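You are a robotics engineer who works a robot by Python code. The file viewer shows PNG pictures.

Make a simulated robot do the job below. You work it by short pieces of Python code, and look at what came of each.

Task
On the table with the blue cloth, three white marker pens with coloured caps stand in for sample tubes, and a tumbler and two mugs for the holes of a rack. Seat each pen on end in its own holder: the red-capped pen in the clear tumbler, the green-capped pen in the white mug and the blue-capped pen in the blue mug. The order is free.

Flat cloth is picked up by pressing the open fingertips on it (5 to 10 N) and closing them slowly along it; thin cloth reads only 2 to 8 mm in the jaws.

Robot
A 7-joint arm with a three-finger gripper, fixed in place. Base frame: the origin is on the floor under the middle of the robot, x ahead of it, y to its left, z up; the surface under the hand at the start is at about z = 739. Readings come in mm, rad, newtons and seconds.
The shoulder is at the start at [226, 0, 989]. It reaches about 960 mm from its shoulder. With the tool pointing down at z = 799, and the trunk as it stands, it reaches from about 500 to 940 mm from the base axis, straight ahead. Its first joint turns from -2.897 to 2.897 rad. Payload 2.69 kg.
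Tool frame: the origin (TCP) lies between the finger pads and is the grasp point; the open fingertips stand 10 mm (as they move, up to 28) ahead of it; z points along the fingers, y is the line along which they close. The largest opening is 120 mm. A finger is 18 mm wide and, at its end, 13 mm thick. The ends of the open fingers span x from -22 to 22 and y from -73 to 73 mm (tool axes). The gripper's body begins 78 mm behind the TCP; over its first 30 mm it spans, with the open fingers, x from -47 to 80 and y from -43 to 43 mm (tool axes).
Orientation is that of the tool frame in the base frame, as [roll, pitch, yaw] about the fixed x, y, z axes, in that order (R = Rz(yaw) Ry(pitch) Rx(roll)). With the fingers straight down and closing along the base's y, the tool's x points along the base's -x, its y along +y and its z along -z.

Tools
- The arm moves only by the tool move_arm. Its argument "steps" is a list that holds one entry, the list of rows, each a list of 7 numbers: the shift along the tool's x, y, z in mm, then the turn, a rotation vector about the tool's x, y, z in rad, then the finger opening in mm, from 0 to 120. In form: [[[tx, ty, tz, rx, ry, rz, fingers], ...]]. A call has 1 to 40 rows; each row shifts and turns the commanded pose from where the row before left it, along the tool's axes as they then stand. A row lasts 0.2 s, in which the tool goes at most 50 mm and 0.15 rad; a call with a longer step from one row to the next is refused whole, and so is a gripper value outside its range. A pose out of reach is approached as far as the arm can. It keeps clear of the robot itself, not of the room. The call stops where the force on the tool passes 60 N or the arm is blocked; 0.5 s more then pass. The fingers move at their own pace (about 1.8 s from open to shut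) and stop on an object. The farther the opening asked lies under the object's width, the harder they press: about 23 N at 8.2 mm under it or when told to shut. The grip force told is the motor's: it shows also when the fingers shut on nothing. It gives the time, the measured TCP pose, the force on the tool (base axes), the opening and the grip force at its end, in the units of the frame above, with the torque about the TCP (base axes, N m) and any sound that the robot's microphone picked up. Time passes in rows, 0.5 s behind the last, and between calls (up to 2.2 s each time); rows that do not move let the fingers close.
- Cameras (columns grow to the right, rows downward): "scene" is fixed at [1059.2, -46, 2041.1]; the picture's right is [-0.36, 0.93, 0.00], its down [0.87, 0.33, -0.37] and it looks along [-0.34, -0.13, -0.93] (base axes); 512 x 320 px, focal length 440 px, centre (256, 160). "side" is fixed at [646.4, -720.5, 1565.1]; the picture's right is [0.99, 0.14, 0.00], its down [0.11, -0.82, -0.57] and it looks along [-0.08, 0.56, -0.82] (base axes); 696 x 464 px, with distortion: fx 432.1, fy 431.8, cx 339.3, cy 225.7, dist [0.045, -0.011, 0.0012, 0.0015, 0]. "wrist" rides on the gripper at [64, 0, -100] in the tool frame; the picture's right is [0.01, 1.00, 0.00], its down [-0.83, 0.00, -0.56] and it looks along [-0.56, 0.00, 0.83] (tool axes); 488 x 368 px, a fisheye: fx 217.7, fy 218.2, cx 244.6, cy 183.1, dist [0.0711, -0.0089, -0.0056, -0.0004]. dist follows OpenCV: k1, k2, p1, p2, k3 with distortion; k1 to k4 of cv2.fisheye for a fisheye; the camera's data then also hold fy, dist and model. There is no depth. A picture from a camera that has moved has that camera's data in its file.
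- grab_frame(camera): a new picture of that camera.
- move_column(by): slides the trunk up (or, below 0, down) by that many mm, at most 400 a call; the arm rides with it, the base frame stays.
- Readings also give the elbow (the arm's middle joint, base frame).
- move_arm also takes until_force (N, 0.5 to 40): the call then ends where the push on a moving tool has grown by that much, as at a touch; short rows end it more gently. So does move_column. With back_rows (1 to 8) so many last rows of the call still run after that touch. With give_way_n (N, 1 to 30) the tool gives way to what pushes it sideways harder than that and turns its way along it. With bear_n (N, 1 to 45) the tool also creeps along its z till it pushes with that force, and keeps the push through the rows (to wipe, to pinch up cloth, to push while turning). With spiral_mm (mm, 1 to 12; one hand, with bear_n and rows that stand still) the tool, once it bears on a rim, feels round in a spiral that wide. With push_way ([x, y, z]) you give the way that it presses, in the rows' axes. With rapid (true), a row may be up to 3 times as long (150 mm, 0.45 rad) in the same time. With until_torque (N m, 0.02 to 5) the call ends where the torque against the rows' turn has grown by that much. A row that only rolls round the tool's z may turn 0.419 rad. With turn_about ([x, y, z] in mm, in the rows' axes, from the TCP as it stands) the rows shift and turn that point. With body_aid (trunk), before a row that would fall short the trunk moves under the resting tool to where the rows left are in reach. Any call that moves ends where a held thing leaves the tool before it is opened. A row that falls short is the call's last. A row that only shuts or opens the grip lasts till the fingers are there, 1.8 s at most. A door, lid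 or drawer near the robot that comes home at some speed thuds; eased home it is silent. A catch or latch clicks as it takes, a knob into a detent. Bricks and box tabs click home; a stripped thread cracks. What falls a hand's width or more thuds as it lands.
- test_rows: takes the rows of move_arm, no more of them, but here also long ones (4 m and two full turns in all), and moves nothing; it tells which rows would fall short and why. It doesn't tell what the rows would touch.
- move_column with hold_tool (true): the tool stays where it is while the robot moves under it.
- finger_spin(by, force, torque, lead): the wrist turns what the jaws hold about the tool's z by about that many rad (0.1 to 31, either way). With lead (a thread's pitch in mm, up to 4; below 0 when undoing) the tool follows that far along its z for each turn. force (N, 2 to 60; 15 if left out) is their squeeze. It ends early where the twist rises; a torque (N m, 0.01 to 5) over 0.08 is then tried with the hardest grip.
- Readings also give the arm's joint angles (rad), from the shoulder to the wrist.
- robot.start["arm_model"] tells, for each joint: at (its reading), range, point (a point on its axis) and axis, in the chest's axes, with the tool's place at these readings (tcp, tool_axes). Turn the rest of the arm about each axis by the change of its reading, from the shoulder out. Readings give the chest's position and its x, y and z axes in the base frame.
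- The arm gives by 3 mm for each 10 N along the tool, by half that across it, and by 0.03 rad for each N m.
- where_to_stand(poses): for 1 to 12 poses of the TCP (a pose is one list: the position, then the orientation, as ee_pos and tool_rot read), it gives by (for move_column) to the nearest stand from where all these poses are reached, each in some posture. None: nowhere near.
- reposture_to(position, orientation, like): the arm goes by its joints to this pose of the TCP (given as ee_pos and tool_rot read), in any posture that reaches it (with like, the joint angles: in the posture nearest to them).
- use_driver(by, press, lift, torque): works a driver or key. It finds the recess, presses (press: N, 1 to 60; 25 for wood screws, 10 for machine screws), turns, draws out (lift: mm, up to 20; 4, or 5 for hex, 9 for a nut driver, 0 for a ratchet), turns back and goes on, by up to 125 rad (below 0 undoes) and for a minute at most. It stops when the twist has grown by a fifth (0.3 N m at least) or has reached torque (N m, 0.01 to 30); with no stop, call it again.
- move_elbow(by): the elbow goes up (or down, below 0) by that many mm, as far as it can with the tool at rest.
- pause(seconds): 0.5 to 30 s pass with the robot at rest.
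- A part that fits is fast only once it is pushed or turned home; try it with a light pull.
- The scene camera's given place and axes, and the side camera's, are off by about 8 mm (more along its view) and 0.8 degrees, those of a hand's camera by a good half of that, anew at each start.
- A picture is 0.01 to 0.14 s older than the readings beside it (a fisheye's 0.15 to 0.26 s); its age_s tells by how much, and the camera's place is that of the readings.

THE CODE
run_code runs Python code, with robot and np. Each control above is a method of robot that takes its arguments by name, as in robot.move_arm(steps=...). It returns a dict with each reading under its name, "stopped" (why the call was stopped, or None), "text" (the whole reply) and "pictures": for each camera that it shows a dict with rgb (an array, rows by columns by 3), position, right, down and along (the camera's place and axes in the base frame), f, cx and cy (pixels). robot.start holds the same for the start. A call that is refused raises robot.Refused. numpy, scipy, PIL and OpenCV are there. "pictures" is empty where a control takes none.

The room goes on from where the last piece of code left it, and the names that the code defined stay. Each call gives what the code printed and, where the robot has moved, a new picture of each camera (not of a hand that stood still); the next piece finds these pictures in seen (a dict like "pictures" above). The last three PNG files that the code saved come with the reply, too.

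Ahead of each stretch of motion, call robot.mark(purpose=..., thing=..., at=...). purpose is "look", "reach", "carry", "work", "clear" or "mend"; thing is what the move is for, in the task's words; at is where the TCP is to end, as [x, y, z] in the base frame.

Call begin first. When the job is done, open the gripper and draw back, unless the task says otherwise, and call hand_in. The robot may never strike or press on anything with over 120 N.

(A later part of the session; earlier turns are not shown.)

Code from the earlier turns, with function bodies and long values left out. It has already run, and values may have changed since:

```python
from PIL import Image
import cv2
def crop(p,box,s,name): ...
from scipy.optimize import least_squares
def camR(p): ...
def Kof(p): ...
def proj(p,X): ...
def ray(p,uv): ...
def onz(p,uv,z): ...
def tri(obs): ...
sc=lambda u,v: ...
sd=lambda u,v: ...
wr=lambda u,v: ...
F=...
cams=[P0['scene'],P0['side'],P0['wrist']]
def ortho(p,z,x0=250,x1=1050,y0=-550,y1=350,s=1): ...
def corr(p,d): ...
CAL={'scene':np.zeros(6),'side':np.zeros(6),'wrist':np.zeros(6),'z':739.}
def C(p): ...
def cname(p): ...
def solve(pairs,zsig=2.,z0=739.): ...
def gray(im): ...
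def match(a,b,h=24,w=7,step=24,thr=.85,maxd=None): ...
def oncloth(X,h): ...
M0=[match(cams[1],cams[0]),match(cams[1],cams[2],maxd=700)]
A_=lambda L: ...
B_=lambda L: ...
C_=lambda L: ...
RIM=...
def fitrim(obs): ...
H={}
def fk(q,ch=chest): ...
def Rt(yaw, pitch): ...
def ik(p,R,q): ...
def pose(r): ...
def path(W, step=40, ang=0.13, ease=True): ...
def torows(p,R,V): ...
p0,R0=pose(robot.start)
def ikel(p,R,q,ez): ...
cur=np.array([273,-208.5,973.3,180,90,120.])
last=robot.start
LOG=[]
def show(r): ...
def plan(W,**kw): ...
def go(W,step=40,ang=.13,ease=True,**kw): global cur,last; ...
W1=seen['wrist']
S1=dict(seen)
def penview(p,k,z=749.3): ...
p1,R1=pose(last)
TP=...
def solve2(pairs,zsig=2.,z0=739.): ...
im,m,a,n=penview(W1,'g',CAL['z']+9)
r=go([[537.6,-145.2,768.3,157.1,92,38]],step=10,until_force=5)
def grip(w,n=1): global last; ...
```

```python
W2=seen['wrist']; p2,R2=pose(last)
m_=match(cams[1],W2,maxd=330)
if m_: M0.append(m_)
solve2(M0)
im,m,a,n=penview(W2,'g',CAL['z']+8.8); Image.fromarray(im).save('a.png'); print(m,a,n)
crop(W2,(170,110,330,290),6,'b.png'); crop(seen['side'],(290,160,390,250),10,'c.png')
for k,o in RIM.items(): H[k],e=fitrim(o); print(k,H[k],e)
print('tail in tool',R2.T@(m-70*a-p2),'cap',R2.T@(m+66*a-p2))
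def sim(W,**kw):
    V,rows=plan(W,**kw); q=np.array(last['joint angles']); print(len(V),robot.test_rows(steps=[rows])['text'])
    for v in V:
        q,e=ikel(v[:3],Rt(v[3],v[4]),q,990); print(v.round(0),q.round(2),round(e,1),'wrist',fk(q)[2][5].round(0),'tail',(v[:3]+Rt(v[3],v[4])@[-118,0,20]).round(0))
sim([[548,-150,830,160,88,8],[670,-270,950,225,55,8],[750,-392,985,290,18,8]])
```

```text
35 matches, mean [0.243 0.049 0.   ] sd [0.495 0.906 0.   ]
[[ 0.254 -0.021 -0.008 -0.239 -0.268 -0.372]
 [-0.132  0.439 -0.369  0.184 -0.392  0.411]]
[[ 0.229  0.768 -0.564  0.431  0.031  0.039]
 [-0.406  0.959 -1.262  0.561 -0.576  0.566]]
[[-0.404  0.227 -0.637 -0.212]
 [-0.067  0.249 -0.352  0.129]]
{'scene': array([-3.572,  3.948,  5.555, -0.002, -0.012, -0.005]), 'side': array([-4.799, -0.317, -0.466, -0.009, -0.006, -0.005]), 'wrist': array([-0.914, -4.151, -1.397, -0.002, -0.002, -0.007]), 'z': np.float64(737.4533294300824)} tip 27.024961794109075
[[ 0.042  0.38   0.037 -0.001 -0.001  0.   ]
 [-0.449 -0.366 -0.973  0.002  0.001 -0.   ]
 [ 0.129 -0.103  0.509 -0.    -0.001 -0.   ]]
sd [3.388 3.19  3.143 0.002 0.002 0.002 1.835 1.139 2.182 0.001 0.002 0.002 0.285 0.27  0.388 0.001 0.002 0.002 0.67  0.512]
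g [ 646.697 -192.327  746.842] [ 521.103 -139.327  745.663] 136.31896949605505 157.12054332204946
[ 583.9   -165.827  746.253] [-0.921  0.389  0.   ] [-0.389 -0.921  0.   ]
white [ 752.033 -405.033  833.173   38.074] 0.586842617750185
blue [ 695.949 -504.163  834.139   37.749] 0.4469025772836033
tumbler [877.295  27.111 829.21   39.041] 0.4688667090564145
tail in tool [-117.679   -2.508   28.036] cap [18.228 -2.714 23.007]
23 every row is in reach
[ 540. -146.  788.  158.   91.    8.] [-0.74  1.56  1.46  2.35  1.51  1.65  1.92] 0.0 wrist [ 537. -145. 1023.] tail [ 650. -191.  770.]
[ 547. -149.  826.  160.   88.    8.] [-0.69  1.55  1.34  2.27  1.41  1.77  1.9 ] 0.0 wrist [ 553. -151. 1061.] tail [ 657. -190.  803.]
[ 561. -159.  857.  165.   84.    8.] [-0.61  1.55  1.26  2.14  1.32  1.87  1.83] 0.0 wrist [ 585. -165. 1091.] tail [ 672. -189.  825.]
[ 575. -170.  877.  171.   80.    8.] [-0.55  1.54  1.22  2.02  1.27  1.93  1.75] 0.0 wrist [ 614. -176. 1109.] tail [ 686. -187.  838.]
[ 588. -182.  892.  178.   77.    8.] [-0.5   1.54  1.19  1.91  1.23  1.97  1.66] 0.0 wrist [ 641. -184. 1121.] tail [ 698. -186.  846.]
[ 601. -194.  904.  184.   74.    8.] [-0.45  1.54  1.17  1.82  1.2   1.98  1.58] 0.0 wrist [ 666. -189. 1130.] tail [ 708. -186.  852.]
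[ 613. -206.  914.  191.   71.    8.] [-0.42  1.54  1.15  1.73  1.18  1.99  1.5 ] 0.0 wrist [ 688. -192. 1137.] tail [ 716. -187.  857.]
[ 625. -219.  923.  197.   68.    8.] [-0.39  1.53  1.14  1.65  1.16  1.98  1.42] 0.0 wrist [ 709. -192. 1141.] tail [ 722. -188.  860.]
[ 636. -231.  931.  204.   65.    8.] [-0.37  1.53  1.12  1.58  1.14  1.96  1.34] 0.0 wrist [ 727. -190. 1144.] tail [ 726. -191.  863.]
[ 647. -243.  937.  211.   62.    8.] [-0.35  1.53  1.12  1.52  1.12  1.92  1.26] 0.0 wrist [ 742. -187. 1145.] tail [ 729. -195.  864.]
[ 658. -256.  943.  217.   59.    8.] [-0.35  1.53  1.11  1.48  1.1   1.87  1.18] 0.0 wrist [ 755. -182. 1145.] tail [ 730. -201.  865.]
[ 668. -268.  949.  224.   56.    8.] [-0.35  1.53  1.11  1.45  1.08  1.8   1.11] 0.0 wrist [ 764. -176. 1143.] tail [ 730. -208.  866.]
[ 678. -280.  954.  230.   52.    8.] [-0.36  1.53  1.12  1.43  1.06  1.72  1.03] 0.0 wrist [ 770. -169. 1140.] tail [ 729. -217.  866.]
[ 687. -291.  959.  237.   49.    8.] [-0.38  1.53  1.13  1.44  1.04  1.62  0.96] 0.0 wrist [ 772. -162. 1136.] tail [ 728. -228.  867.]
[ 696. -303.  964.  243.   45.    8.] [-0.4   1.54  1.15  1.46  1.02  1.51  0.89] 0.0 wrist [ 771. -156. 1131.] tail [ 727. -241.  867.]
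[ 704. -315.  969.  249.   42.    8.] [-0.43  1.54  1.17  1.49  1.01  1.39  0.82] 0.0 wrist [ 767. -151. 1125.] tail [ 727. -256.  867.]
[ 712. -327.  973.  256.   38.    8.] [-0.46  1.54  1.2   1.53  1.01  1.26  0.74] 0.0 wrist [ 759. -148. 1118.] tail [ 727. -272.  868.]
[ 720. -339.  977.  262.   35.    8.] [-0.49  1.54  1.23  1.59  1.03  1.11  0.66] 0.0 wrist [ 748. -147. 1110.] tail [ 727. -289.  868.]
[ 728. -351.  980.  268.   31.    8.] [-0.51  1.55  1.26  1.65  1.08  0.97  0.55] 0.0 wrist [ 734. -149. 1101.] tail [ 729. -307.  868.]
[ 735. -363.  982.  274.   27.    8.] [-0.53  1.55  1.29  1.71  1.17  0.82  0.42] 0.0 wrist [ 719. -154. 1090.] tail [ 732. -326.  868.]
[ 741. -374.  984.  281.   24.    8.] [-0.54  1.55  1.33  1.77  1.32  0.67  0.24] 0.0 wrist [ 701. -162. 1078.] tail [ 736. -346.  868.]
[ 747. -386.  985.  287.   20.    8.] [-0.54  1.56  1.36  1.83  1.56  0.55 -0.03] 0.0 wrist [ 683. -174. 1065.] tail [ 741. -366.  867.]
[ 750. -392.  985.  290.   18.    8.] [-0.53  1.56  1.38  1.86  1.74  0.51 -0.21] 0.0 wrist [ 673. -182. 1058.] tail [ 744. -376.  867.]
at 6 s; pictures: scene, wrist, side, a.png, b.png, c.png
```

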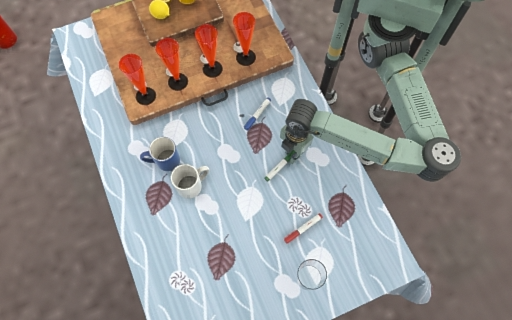

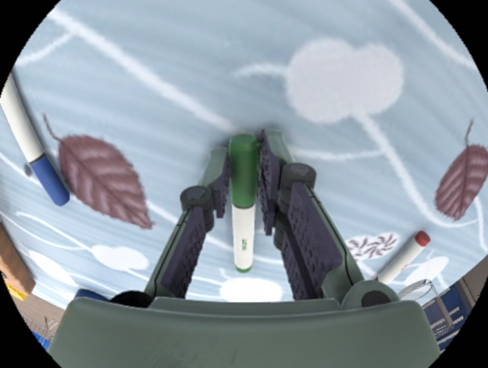

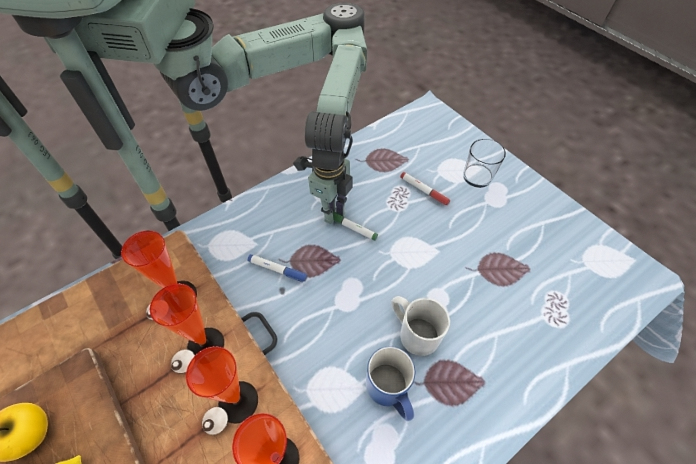

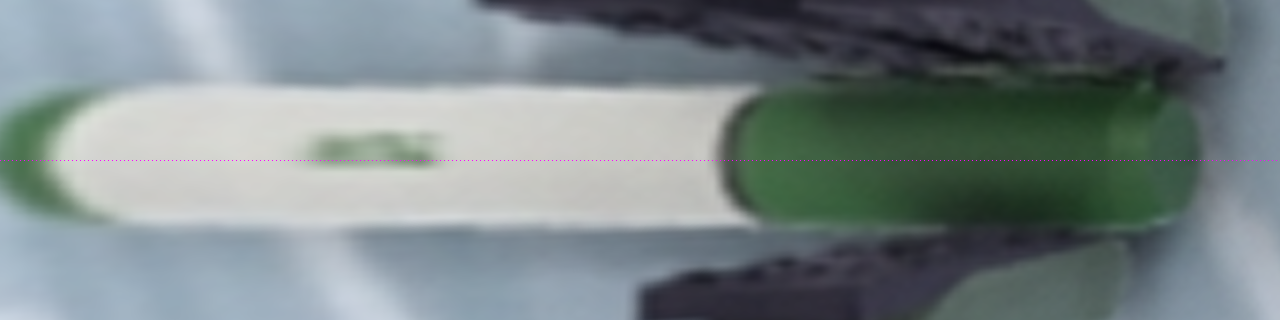

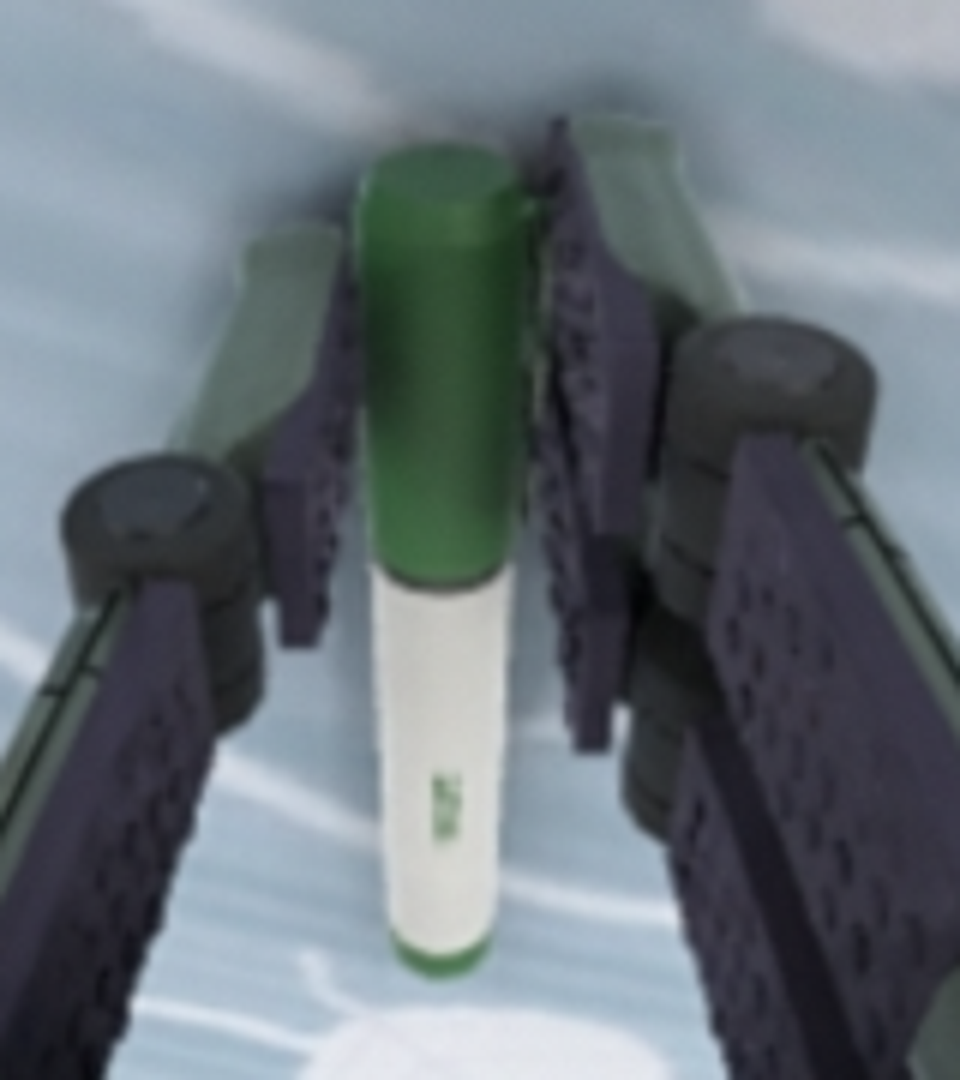

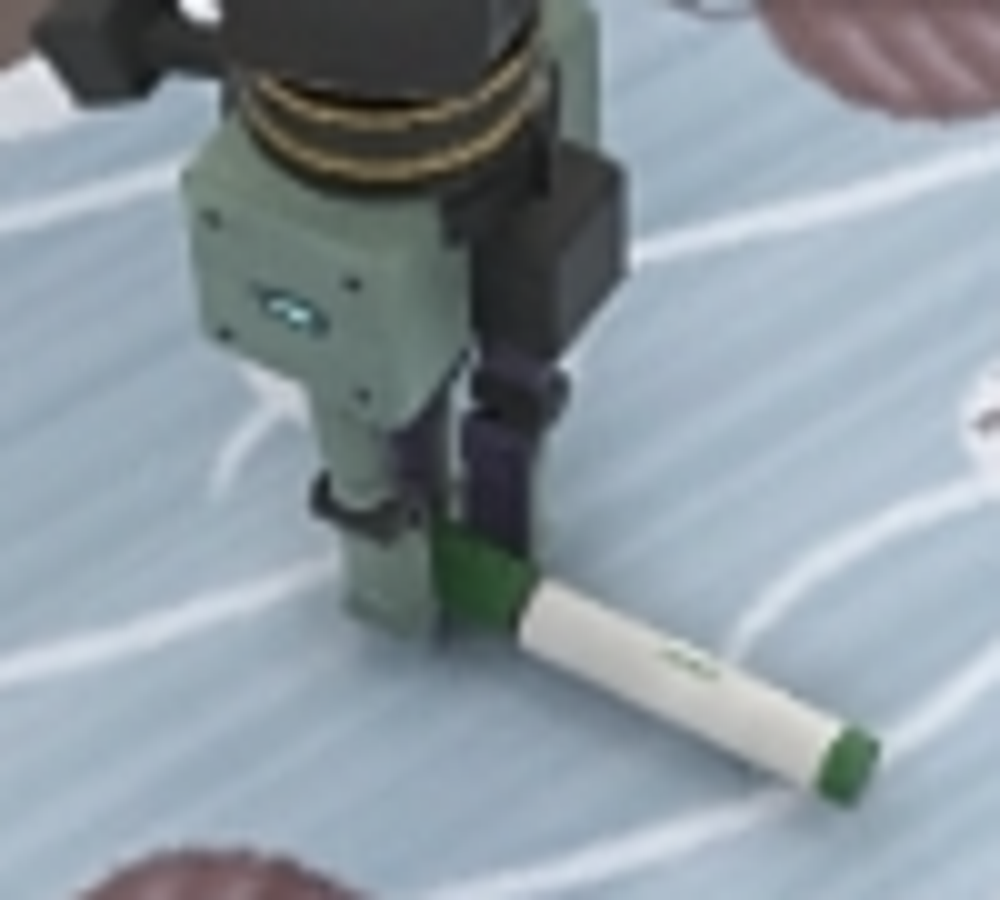

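```python
robot.mark(purpose='carry',thing='green-capped pen to the white mug',at=[752,-411,866])
r=go([[548,-150,830,160,88,8],[670,-278,948,225,54,8],[752.2,-411,978,290,17,8]],step=36,ang=.125)
W3=r['pictures'].get('wrist') or robot.grab_frame(camera='wrist')['pictures']['wrist']
print(r['pictures'].keys())
```

```text
{'stopped': None, 'time_s': 11.4, 'ee_pos': [753.3, -409.1, 977.8], 'force': [-0.3, 0.0, -0.2], 'moment': [0.0, -0.01, -0.01], 'gripper_width': 20.0, 'grip_force': 22.4, 'joint angles': [-0.473, 2.044, 1.801, 1.826, 0.958, -0.019, 0.188], 'elbow': [530.8, 116.6, 1148.1], 'chest position': [126.6, -0.6, 988.0]}
err [ 1.1  1.9 -0.2] [-0.054 -0.062 -0.029]
{"joints allow a turn about the tool's z of": [3.316, -6.283]}
dict_keys([])
at 11 s; pictures: scene, wrist, side
```

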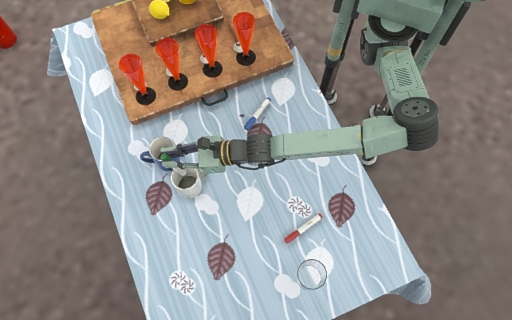

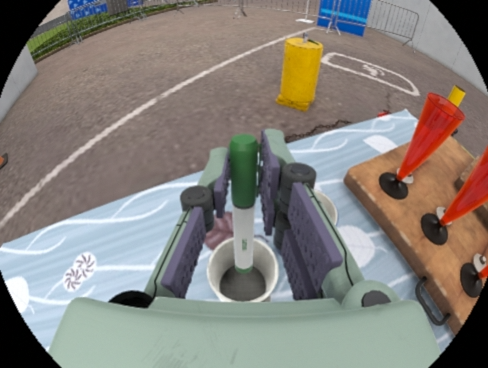

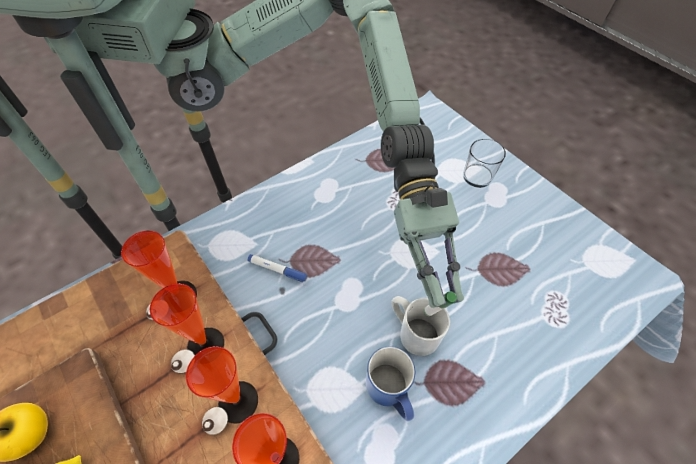

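```python
def circ(c,r,R=np.eye(3),n=48):
    t=np.linspace(0,2*np.pi,n,endpoint=False); return np.array(c)+np.c_[r*np.cos(t),r*np.sin(t),0*t]@R.T
def overlay(pic,sets,box,s,name):
    im=Image.fromarray(pic['rgb']).crop(box); im=np.array(im.resize((im.width*s,im.height*s),Image.BICUBIC))
    for X,col in sets:
        for u in (proj(C(pic),X)-box[:2])*s: cv2.circle(im,(int(u[0]),int(u[1])),2,col,-1)
    Image.fromarray(im).save(name)
def holdercheck(k,tail,boxes,fl=742.5):
    p,R=pose(last); T=p+R@np.array(tail); print('tail',T,'holder',H[k])
    sets=[(circ(H[k][:3],H[k][3]),(255,0,0)),(circ([H[k][0],H[k][1],fl],34.5),(255,255,0)),(circ(T,8.5,R[:,[1,2,0]],16),(255,0,255))]
    overlay(seen['wrist'],sets,(170,120,330,320),5,'a.png'); overlay(seen['side'],sets,boxes[0],8,'b.png'); overlay(seen['scene'],sets,boxes[1],10,'c.png')
holdercheck('white',[-118,-2,28],[(360,240,480,370),(135,120,235,205)])
```

```text
tail [ 752.412 -401.065  856.777] holder [ 752.033 -405.033  833.173   38.074]
at 11 s; pictures: a.png, b.png, c.png
```

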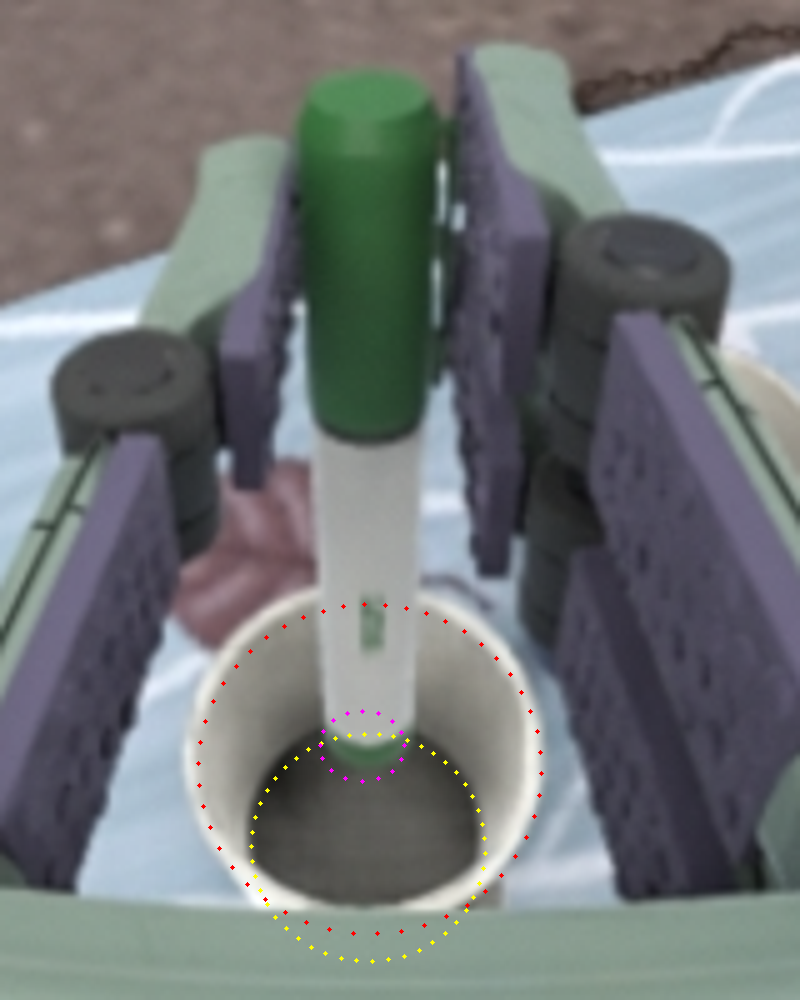

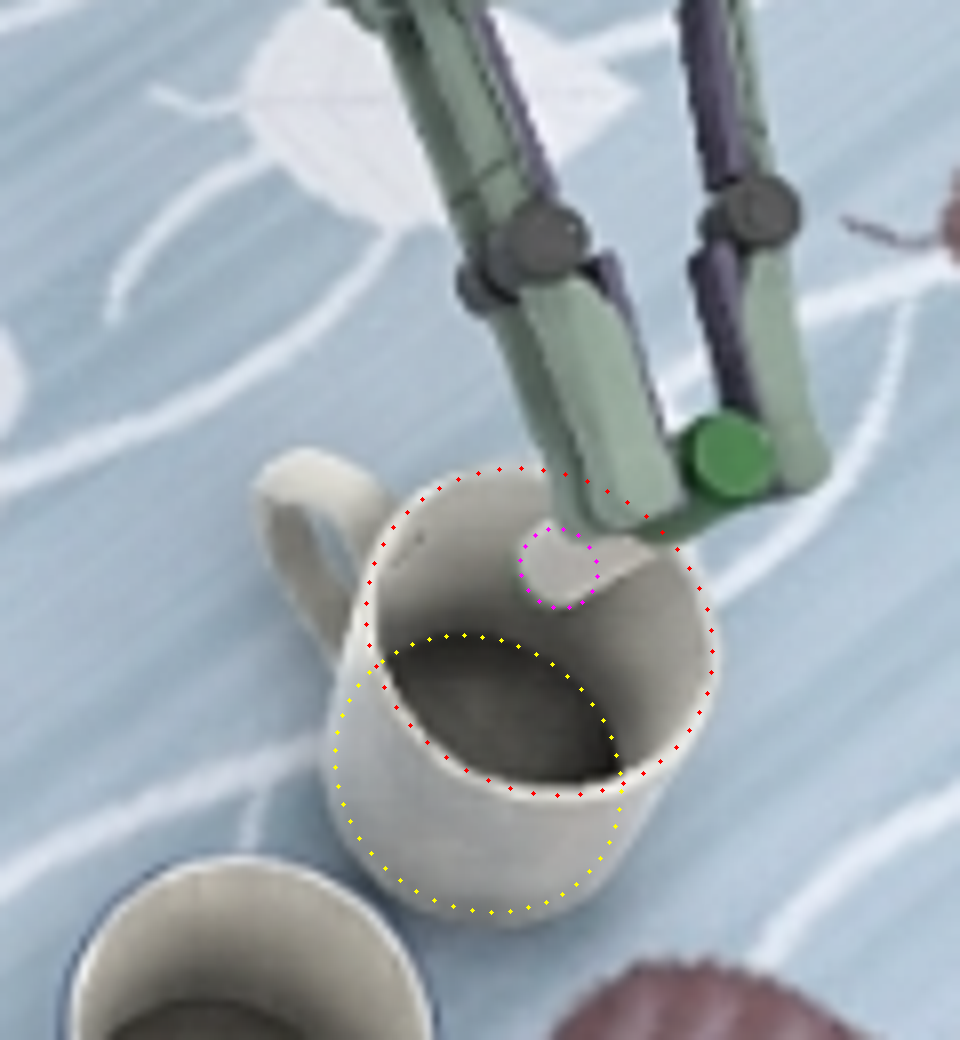

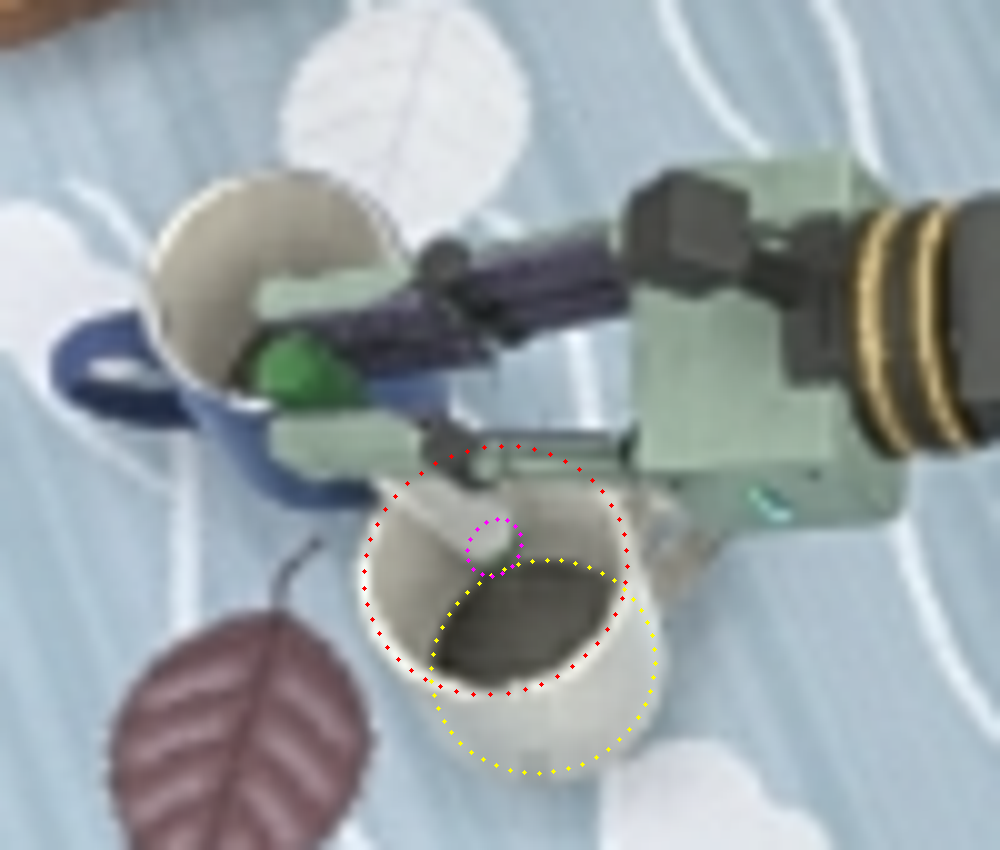

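```python
r=go([[751.8,-412.5,878,290,17,8]],step=22)
if r['stopped'] is None: r=go([[751.8,-412.5,864,290,17,8]],step=1.75,ease=False,until_force=2.5)
holdercheck('white',[-117,-1.5,29],[(360,240,480,370),(135,120,235,205)])
```

```text
{'stopped': None, 'time_s': 12.9, 'ee_pos': [752.0, -410.0, 877.1], 'force': [0.1, -1.3, -0.8], 'moment': [-0.01, 0.02, -0.02], 'gripper_width': 20.0, 'grip_force': 22.8, 'joint angles': [-0.386, 1.96, 2.016, 1.841, 0.958, -0.222, 0.284], 'elbow': [552.3, 98.1, 1114.7], 'chest position': [126.5, -0.7, 988.1]}
err [ 0.2  2.5 -0.9] [ 0.108  0.11  -0.095]
{"joints allow a turn about the tool's z of": [3.142, -6.283]}
{'stopped': "stopped in row 9: the force on the tool changed by as much as was asked; the commanded pose now lies on the row's line, as far along as the tool got", 'time_s': 15.2, 'ee_pos': [752.6, -413.1, 867.4], 'force': [0.5, 0.3, 0.5], 'moment': [0.06, 0.01, 0.01], 'gripper_width': 20.0, 'grip_force': 23.2, 'joint angles': [-0.374, 1.941, 2.03, 1.831, 0.96, -0.23, 0.295], 'elbow': [555.7, 93.1, 1108.3], 'chest position': [126.4, -0.7, 988.0]}
err [ 0.8 -0.6  3.4] [ 0.113 -0.005 -0.063]
{"joints allow a turn about the tool's z of": [3.142, -6.283], 'stopped in row 9': "the force on the tool changed by as much as was asked; the commanded pose now lies on the row's line, as far along as the tool got"}
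tail [ 751.724 -406.514  747.033] holder [ 752.033 -405.033  833.173   38.074]
at 15 s; pictures: scene, wrist, side, a.png, b.png, c.png
```

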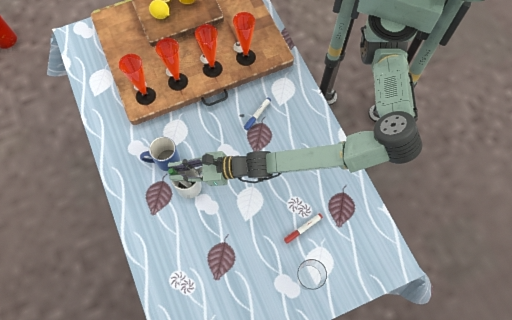

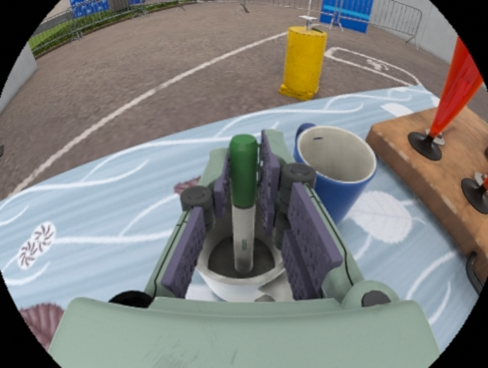

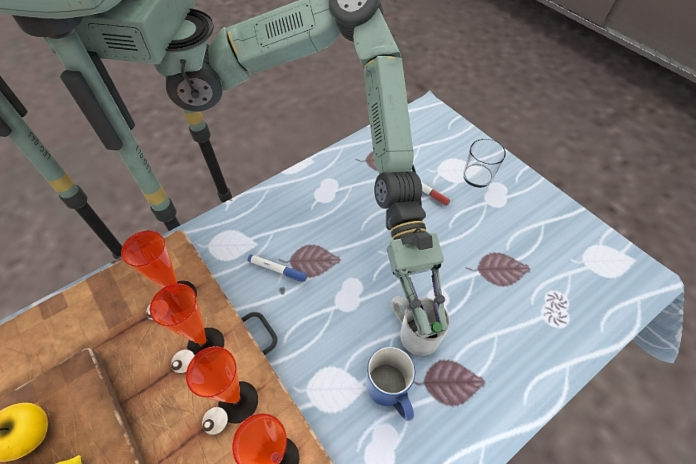

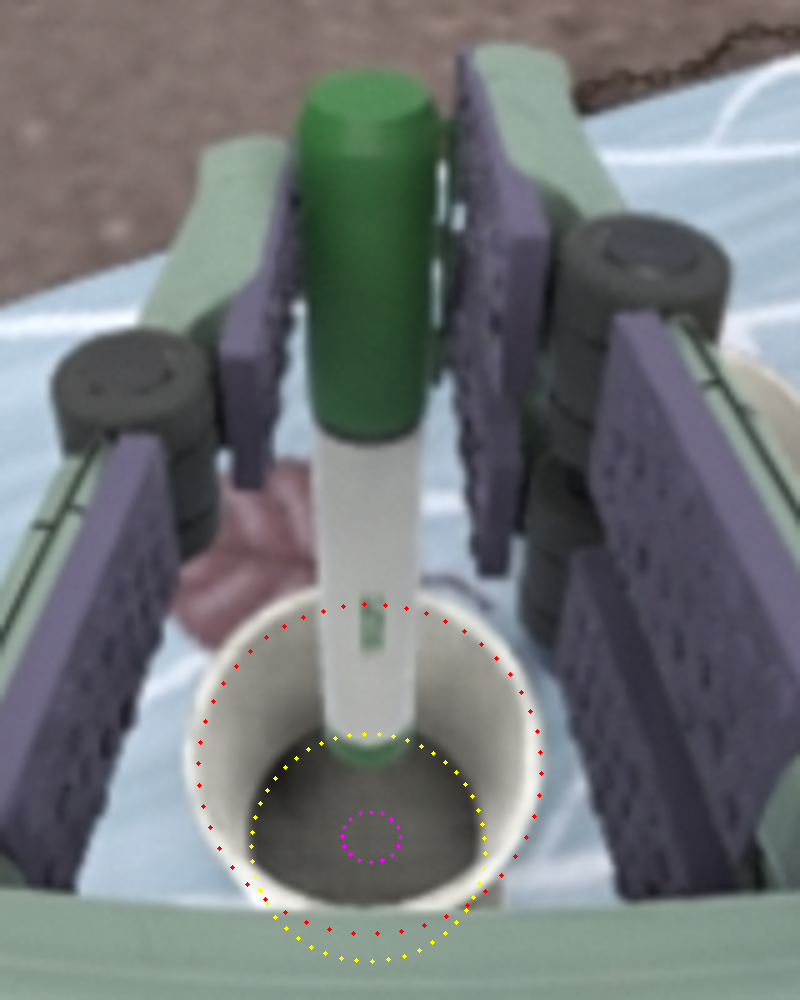

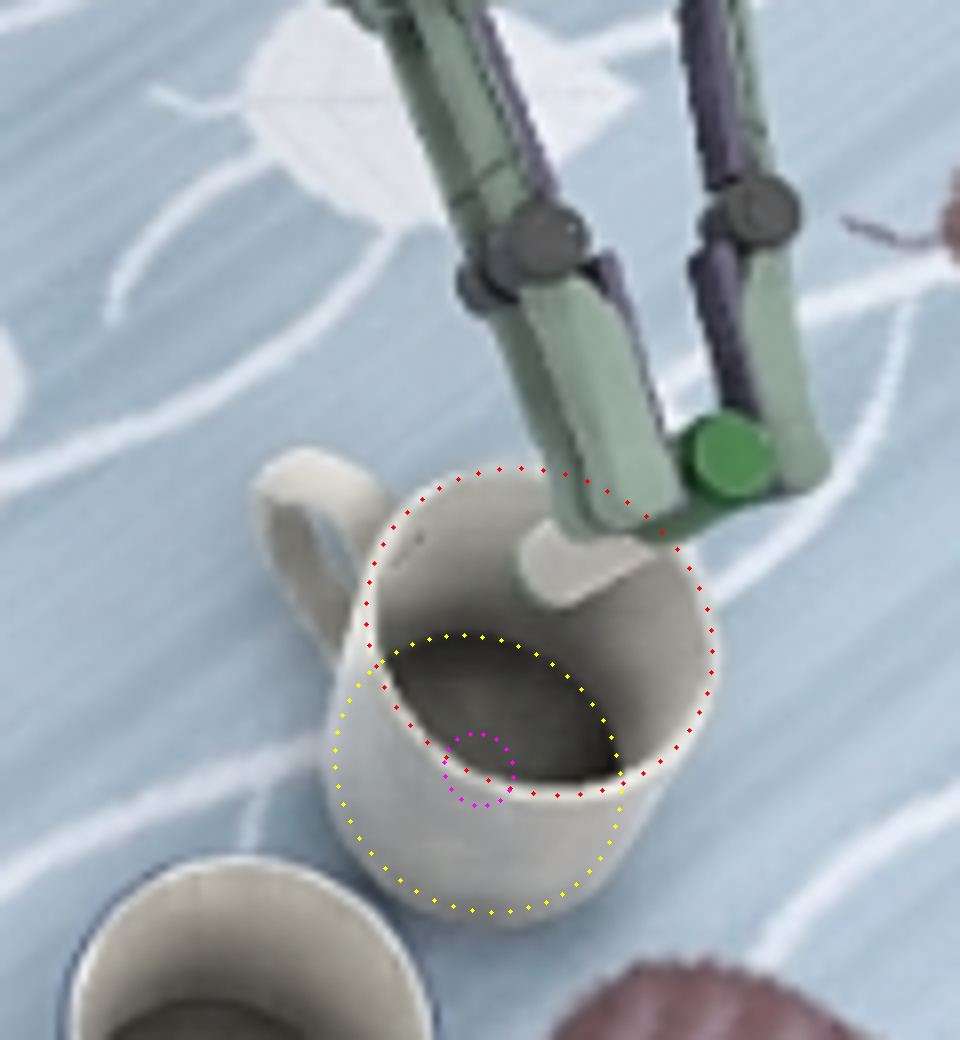

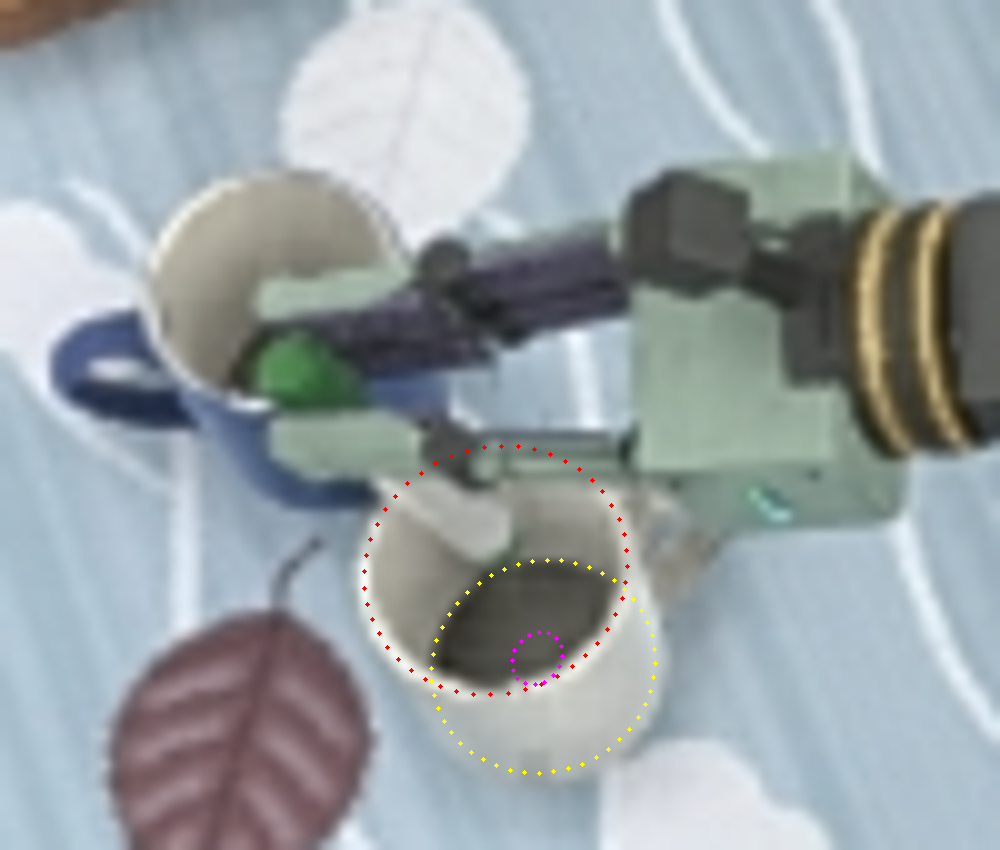

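```python
cur[2]=867.4
robot.mark(purpose='clear',thing='green-capped pen',at=[730,-352,900])
grip(40,1);
```

```text
{'stopped': None, 'time_s': 16.0, 'ee_pos': [752.5, -413.1, 867.4], 'force': [0.6, 0.0, 0.5], 'moment': [0.01, 0.0, -0.01], 'gripper_width': 40.1, 'grip_force': 0.1, 'joint angles': [-0.374, 1.943, 2.03, 1.831, 0.96, -0.23, 0.295], 'elbow': [555.7, 93.1, 1108.3], 'chest position': [126.4, -0.7, 988.1]}
err [ 0.7 -0.6  0. ] [ 0.223 -0.005 -0.096]
{'mean force': [-0.07, 0.16, 0.23], "joints allow a turn about the tool's z of": [3.142, -6.283]}
at 16 s; pictures: scene, wrist, side
```

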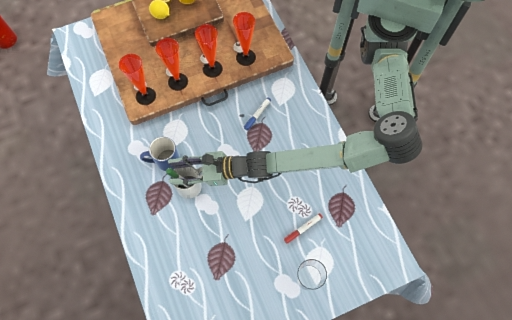

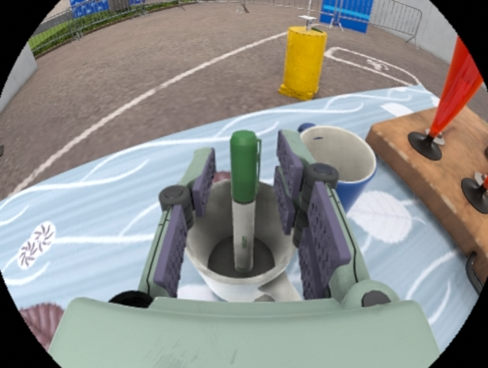

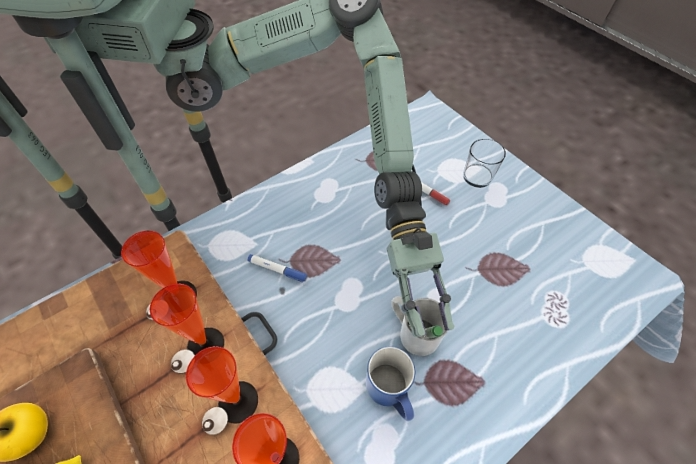

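```python
im,mb,ab,nb=penview(cams[1],'b',CAL['z']+8.8); gb=mb+50.5*ab; yb=360+np.degrees(np.arctan2(ab[1],ab[0])); print(gb,yb)
robot.mark(purpose='reach',thing='blue-capped pen',at=[float(gb[0]),float(gb[1]),768])
r=go([[735,-366,897,290,19,42],[610,-315,893,318,58,42],[gb[0],gb[1],806,yb,92,42]],step=36,ang=.125)
```

```text
b [ 377.089 -283.61   745.573] [ 508.088 -315.421  746.762] 134.80642940108598 -13.648904855139078
[ 491.662 -311.432  746.253] 346.35109514486095
{'stopped': None, 'time_s': 21.5, 'ee_pos': [494.2, -310.9, 804.8], 'force': [-0.2, 1.1, -0.8], 'moment': [-0.02, 0.02, -0.01], 'gripper_width': 42.8, 'grip_force': 0.0, 'joint angles': [-0.213, 1.772, 1.545, 2.1, -1.791, -1.487, 1.499], 'elbow': [575.7, 41.5, 1065.1], 'chest position': [126.1, -1.3, 989.4]}
err [ 2.538  0.532 -1.2  ] [ 0.021  0.109 -0.07 ]
{"joints allow a turn about the tool's z of": [1.396, -4.538]}
at 22 s; pictures: scene, wrist, side
```

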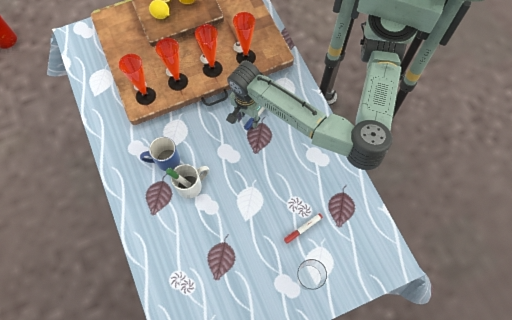

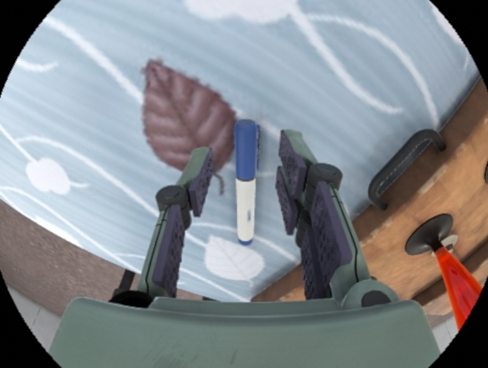

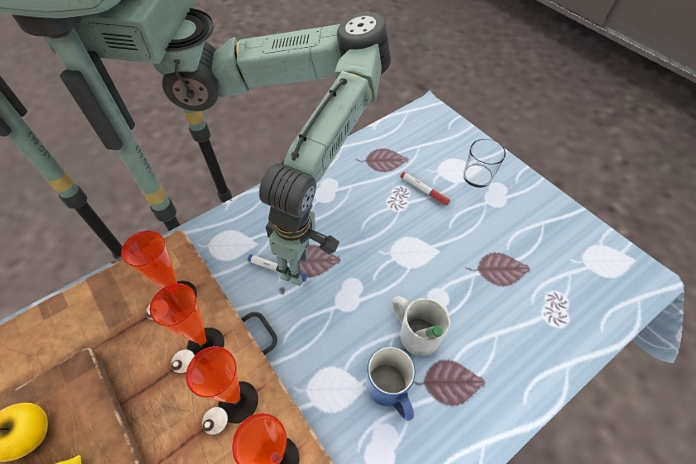

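```python
W4=seen['wrist']; p4,R4=pose(last)
m_=match(cams[1],W4,maxd=330)
if m_: M0.append(m_)
solve2(M0)
im,mb,ab,nb=penview(W4,'b',CAL['z']+8.8); Image.fromarray(im).save('a.png'); print(mb,ab,nb)
crop(W4,(170,100,330,260),6,'b.png')
print('tail in tool',R4.T@(mb-68*ab-p4),'cap',R4.T@(mb+68*ab-p4))
```

```text
18 matches, mean [-1.315  1.528  0.   ] sd [1.216 1.308 0.   ]
[[ 0.002 -0.218 -0.215 -0.399 -0.409 -0.472]
 [-0.021  0.555 -0.347  0.243 -0.319  0.507]]
[[ 0.028  0.613 -0.738  0.296 -0.086 -0.044]
 [-0.337  1.002 -1.353  0.516 -0.604  0.566]]
[[-0.345  0.302 -0.555 -0.112]
 [ 0.166  0.5   -0.092  0.407]]
{'scene': array([-3.064,  3.903,  9.672, -0.002, -0.012, -0.007]), 'side': array([-3.303, -1.363,  2.874, -0.009, -0.008, -0.006]), 'wrist': array([-0.487, -4.161, -1.363, -0.002, -0.004, -0.006]), 'z': np.float64(737.5834403732125)} tip 26.903000508084073
[[ 0.557  0.628  0.657 -0.001  0.001 -0.001]
 [-0.168 -0.876 -0.906  0.002  0.003 -0.002]
 [ 0.393 -0.525  0.476 -0.     0.002 -0.002]
 [ 1.595  0.048 -0.839  0.    -0.004  0.005]]
sd [3.37  3.176 2.858 0.002 0.002 0.002 1.625 1.081 1.93  0.001 0.002 0.002 0.269 0.264 0.369 0.001 0.002 0.002 0.616 0.509]
b [ 377.32  -283.063  745.723] [ 508.066 -314.757  747.139] 134.53310150702882 -13.626405984866206
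[ 442.693 -298.91   746.383] [ 0.972 -0.236  0.   ] [ 0.236  0.972 -0.   ]
tail in tool [-118.889    0.407   62.373] cap [17.037  0.518 57.886]
at 22 s; pictures: a.png, b.png
```

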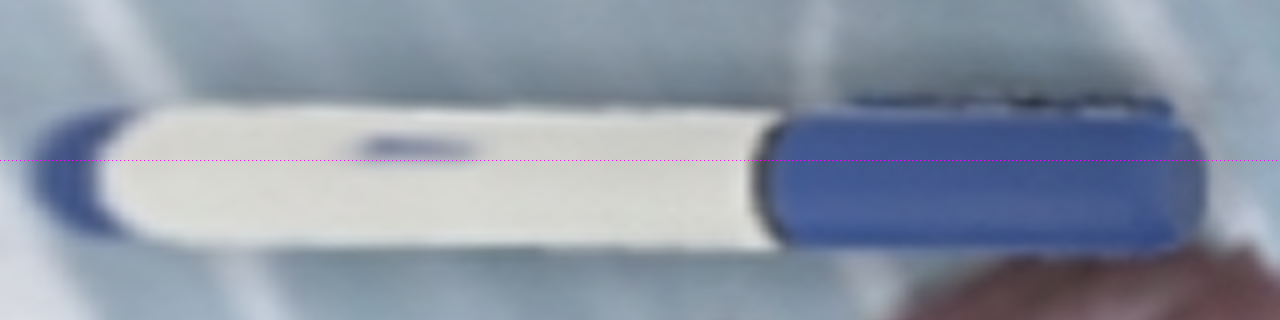

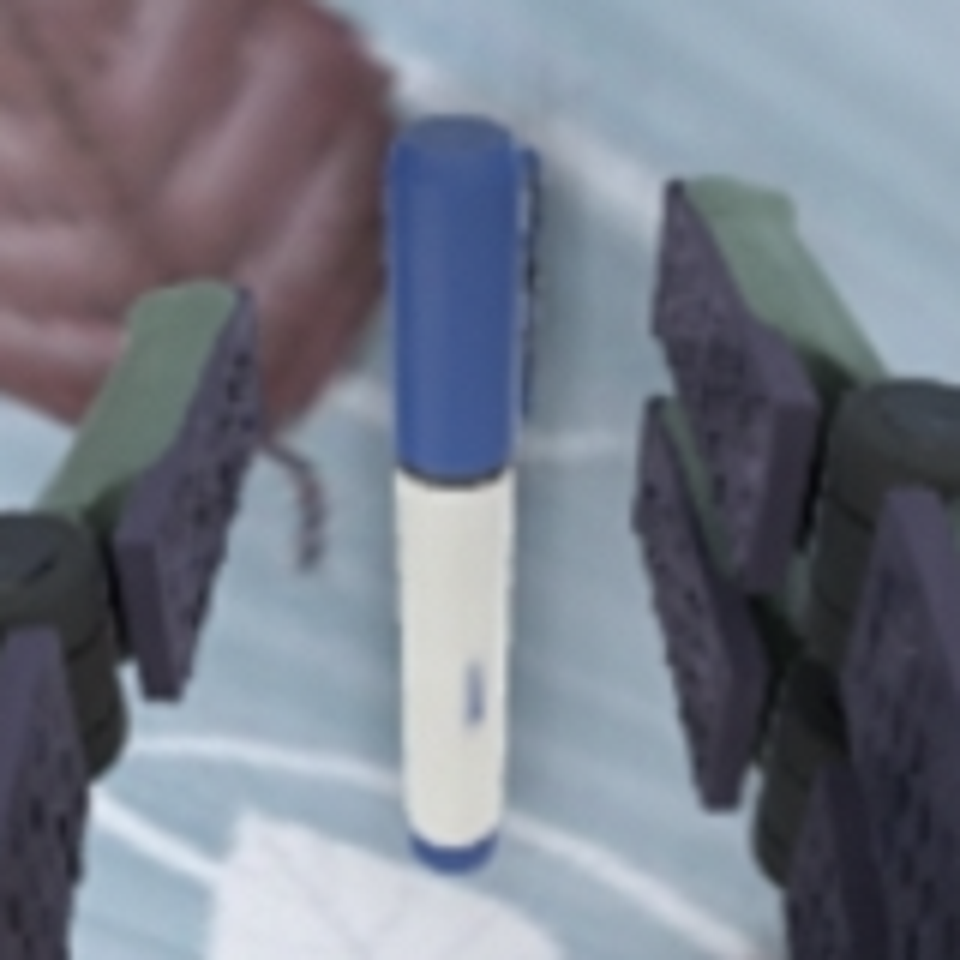

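```python
robot.mark(purpose='reach',thing='blue-capped pen',at=[492,-311.5,768])
r=go([[492,-311.5,768.3,yb+.2,92,38]],step=10,until_force=5)
if r['stopped'] is None: grip(8,2)
```

```text
{'stopped': None, 'time_s': 24.2, 'ee_pos': [493.4, -310.3, 769.0], 'force': [-0.4, 0.8, 2.7], 'moment': [-0.06, -0.02, -0.02], 'gripper_width': 38.6, 'grip_force': 0.1, 'joint angles': [-0.204, 1.73, 1.621, 2.108, -1.717, -1.443, 1.485], 'elbow': [581.1, 36.1, 1044.2], 'chest position': [126.1, -1.2, 989.3]}
err [1.4 1.2 0.7] [-0.044 -0.063 -0.271]
{"joints allow a turn about the tool's z of": [1.396, -4.538]}
{'stopped': None, 'time_s': 25.3, 'ee_pos': [493.2, -310.8, 768.9], 'force': [-0.4, -1.8, 2.4], 'moment': [-0.02, -0.04, 0.0], 'gripper_width': 19.8, 'grip_force': 23.2, 'joint angles': [-0.206, 1.728, 1.62, 2.112, -1.712, -1.44, 1.485], 'elbow': [581.1, 36.1, 1044.2], 'chest position': [126.0, -1.3, 989.3]}
err [1.2 0.7 0.6] [-0.32   0.166  0.016]
{'mean force': [-0.27, -0.71, 1.57], "joints allow a turn about the tool's z of": [1.396, -4.538]}
at 25 s; pictures: scene, wrist, side
```

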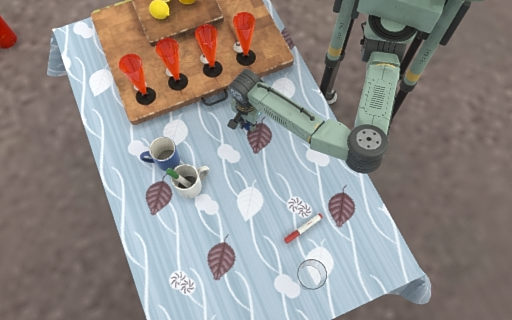

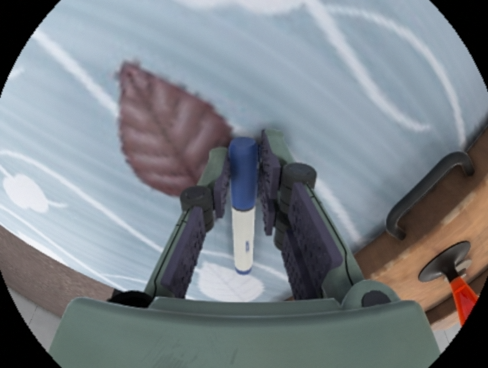

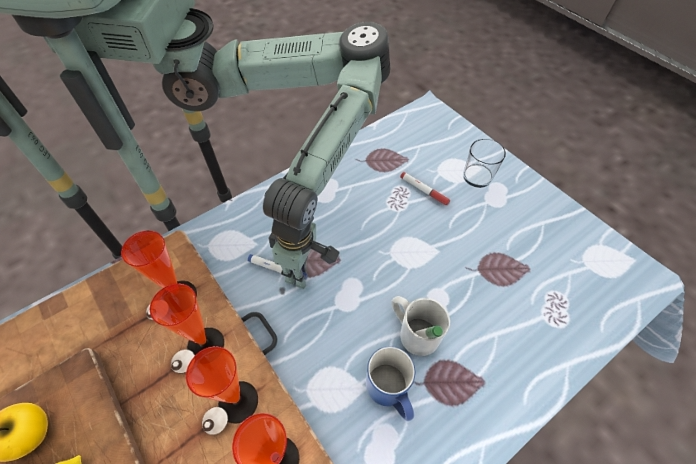

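```python
def over(k,yaw,u=7.):
    R=Rt(yaw,17); h=np.array([np.cos(np.radians(yaw)),np.sin(np.radians(yaw))]); return H[k][:2]+u*h+1.8*R[:2,1]
tb=over('blue',300); print(tb)
Wp=[[500,-315,825,yb-1,87,8],[600,-400,945,322,50,8],[tb[0],tb[1],980,300,17,8]]
V,_=plan(Wp,step=36,ang=.125); ok=True
for v in V:
    T=v[:3]+Rt(v[3],v[4])@[-120,-2,26]; d=[np.linalg.norm(T[:2]-H[k][:2]) for k in('blue','white')]; print(T.round(0),np.round(d))
    if min(d)<95 and T[2]<852: ok=False
if ok:
    robot.mark(purpose='carry',thing='blue-capped pen to the blue mug',at=[float(tb[0]),float(tb[1]),868])
    r=go(Wp,step=36,ang=.125)
```

```text
[ 697.89  -511.125]
[ 377. -282.  761.] [389. 395.]
[ 384. -283.  789.] [383. 388.]
[ 399. -286.  809.] [368. 372.]
[ 421. -293.  823.] [346. 349.]
[ 445. -302.  832.] [322. 324.]
[ 470. -312.  838.] [296. 297.]
[ 496. -325.  843.] [268. 268.]
[ 523. -340.  846.] [238. 238.]
[ 550. -358.  848.] [207. 207.]
[ 577. -378.  851.] [173. 177.]
[ 604. -401.  853.] [138. 148.]
[ 631. -427.  856.] [101. 123.]
[ 657. -455.  857.] [ 63. 107.]
[ 682. -485.  858.] [ 23. 106.]
[ 695. -501.  858.] [  3. 112.]
{'stopped': None, 'time_s': 28.8, 'ee_pos': [699.2, -511.8, 980.3], 'force': [-0.4, 0.4, -0.8], 'moment': [0.04, 0.0, -0.02], 'gripper_width': 19.8, 'grip_force': 22.4, 'joint angles': [-0.218, 1.625, 1.459, 1.874, -0.654, -0.723, 2.077], 'elbow': [585.8, 41.1, 1012.6], 'chest position': [124.9, -0.9, 988.6]}
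err [ 1.31  -0.675  0.3  ] [0.184 0.282 0.161]
{"joints allow a turn about the tool's z of": [1.745, -6.283]}
at 29 s; pictures: scene, wrist, side
```

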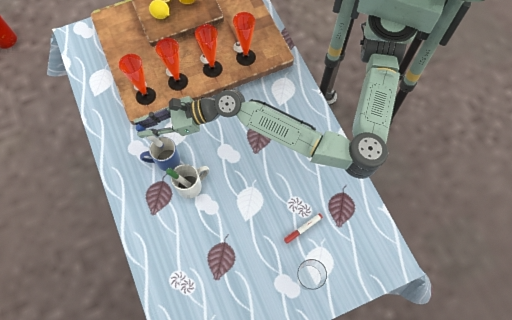

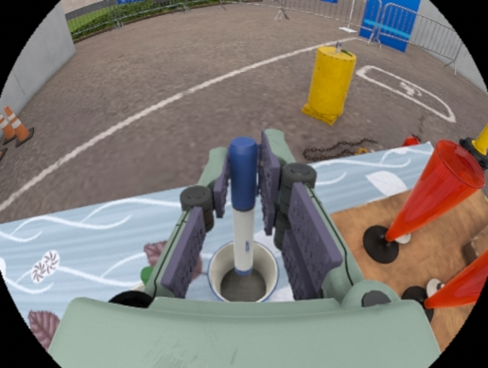

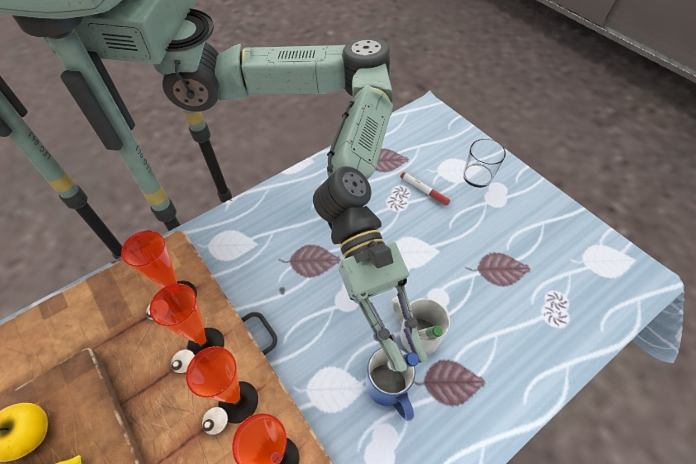

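```python
holdercheck('blue',[-119,-1.8,27],[(340,290,460,430),(120,100,220,195)])
```

```text
tail [ 696.936 -503.434  858.57 ] holder [ 695.949 -504.163  834.139   37.749]
at 29 s; pictures: a.png, b.png, c.png
```

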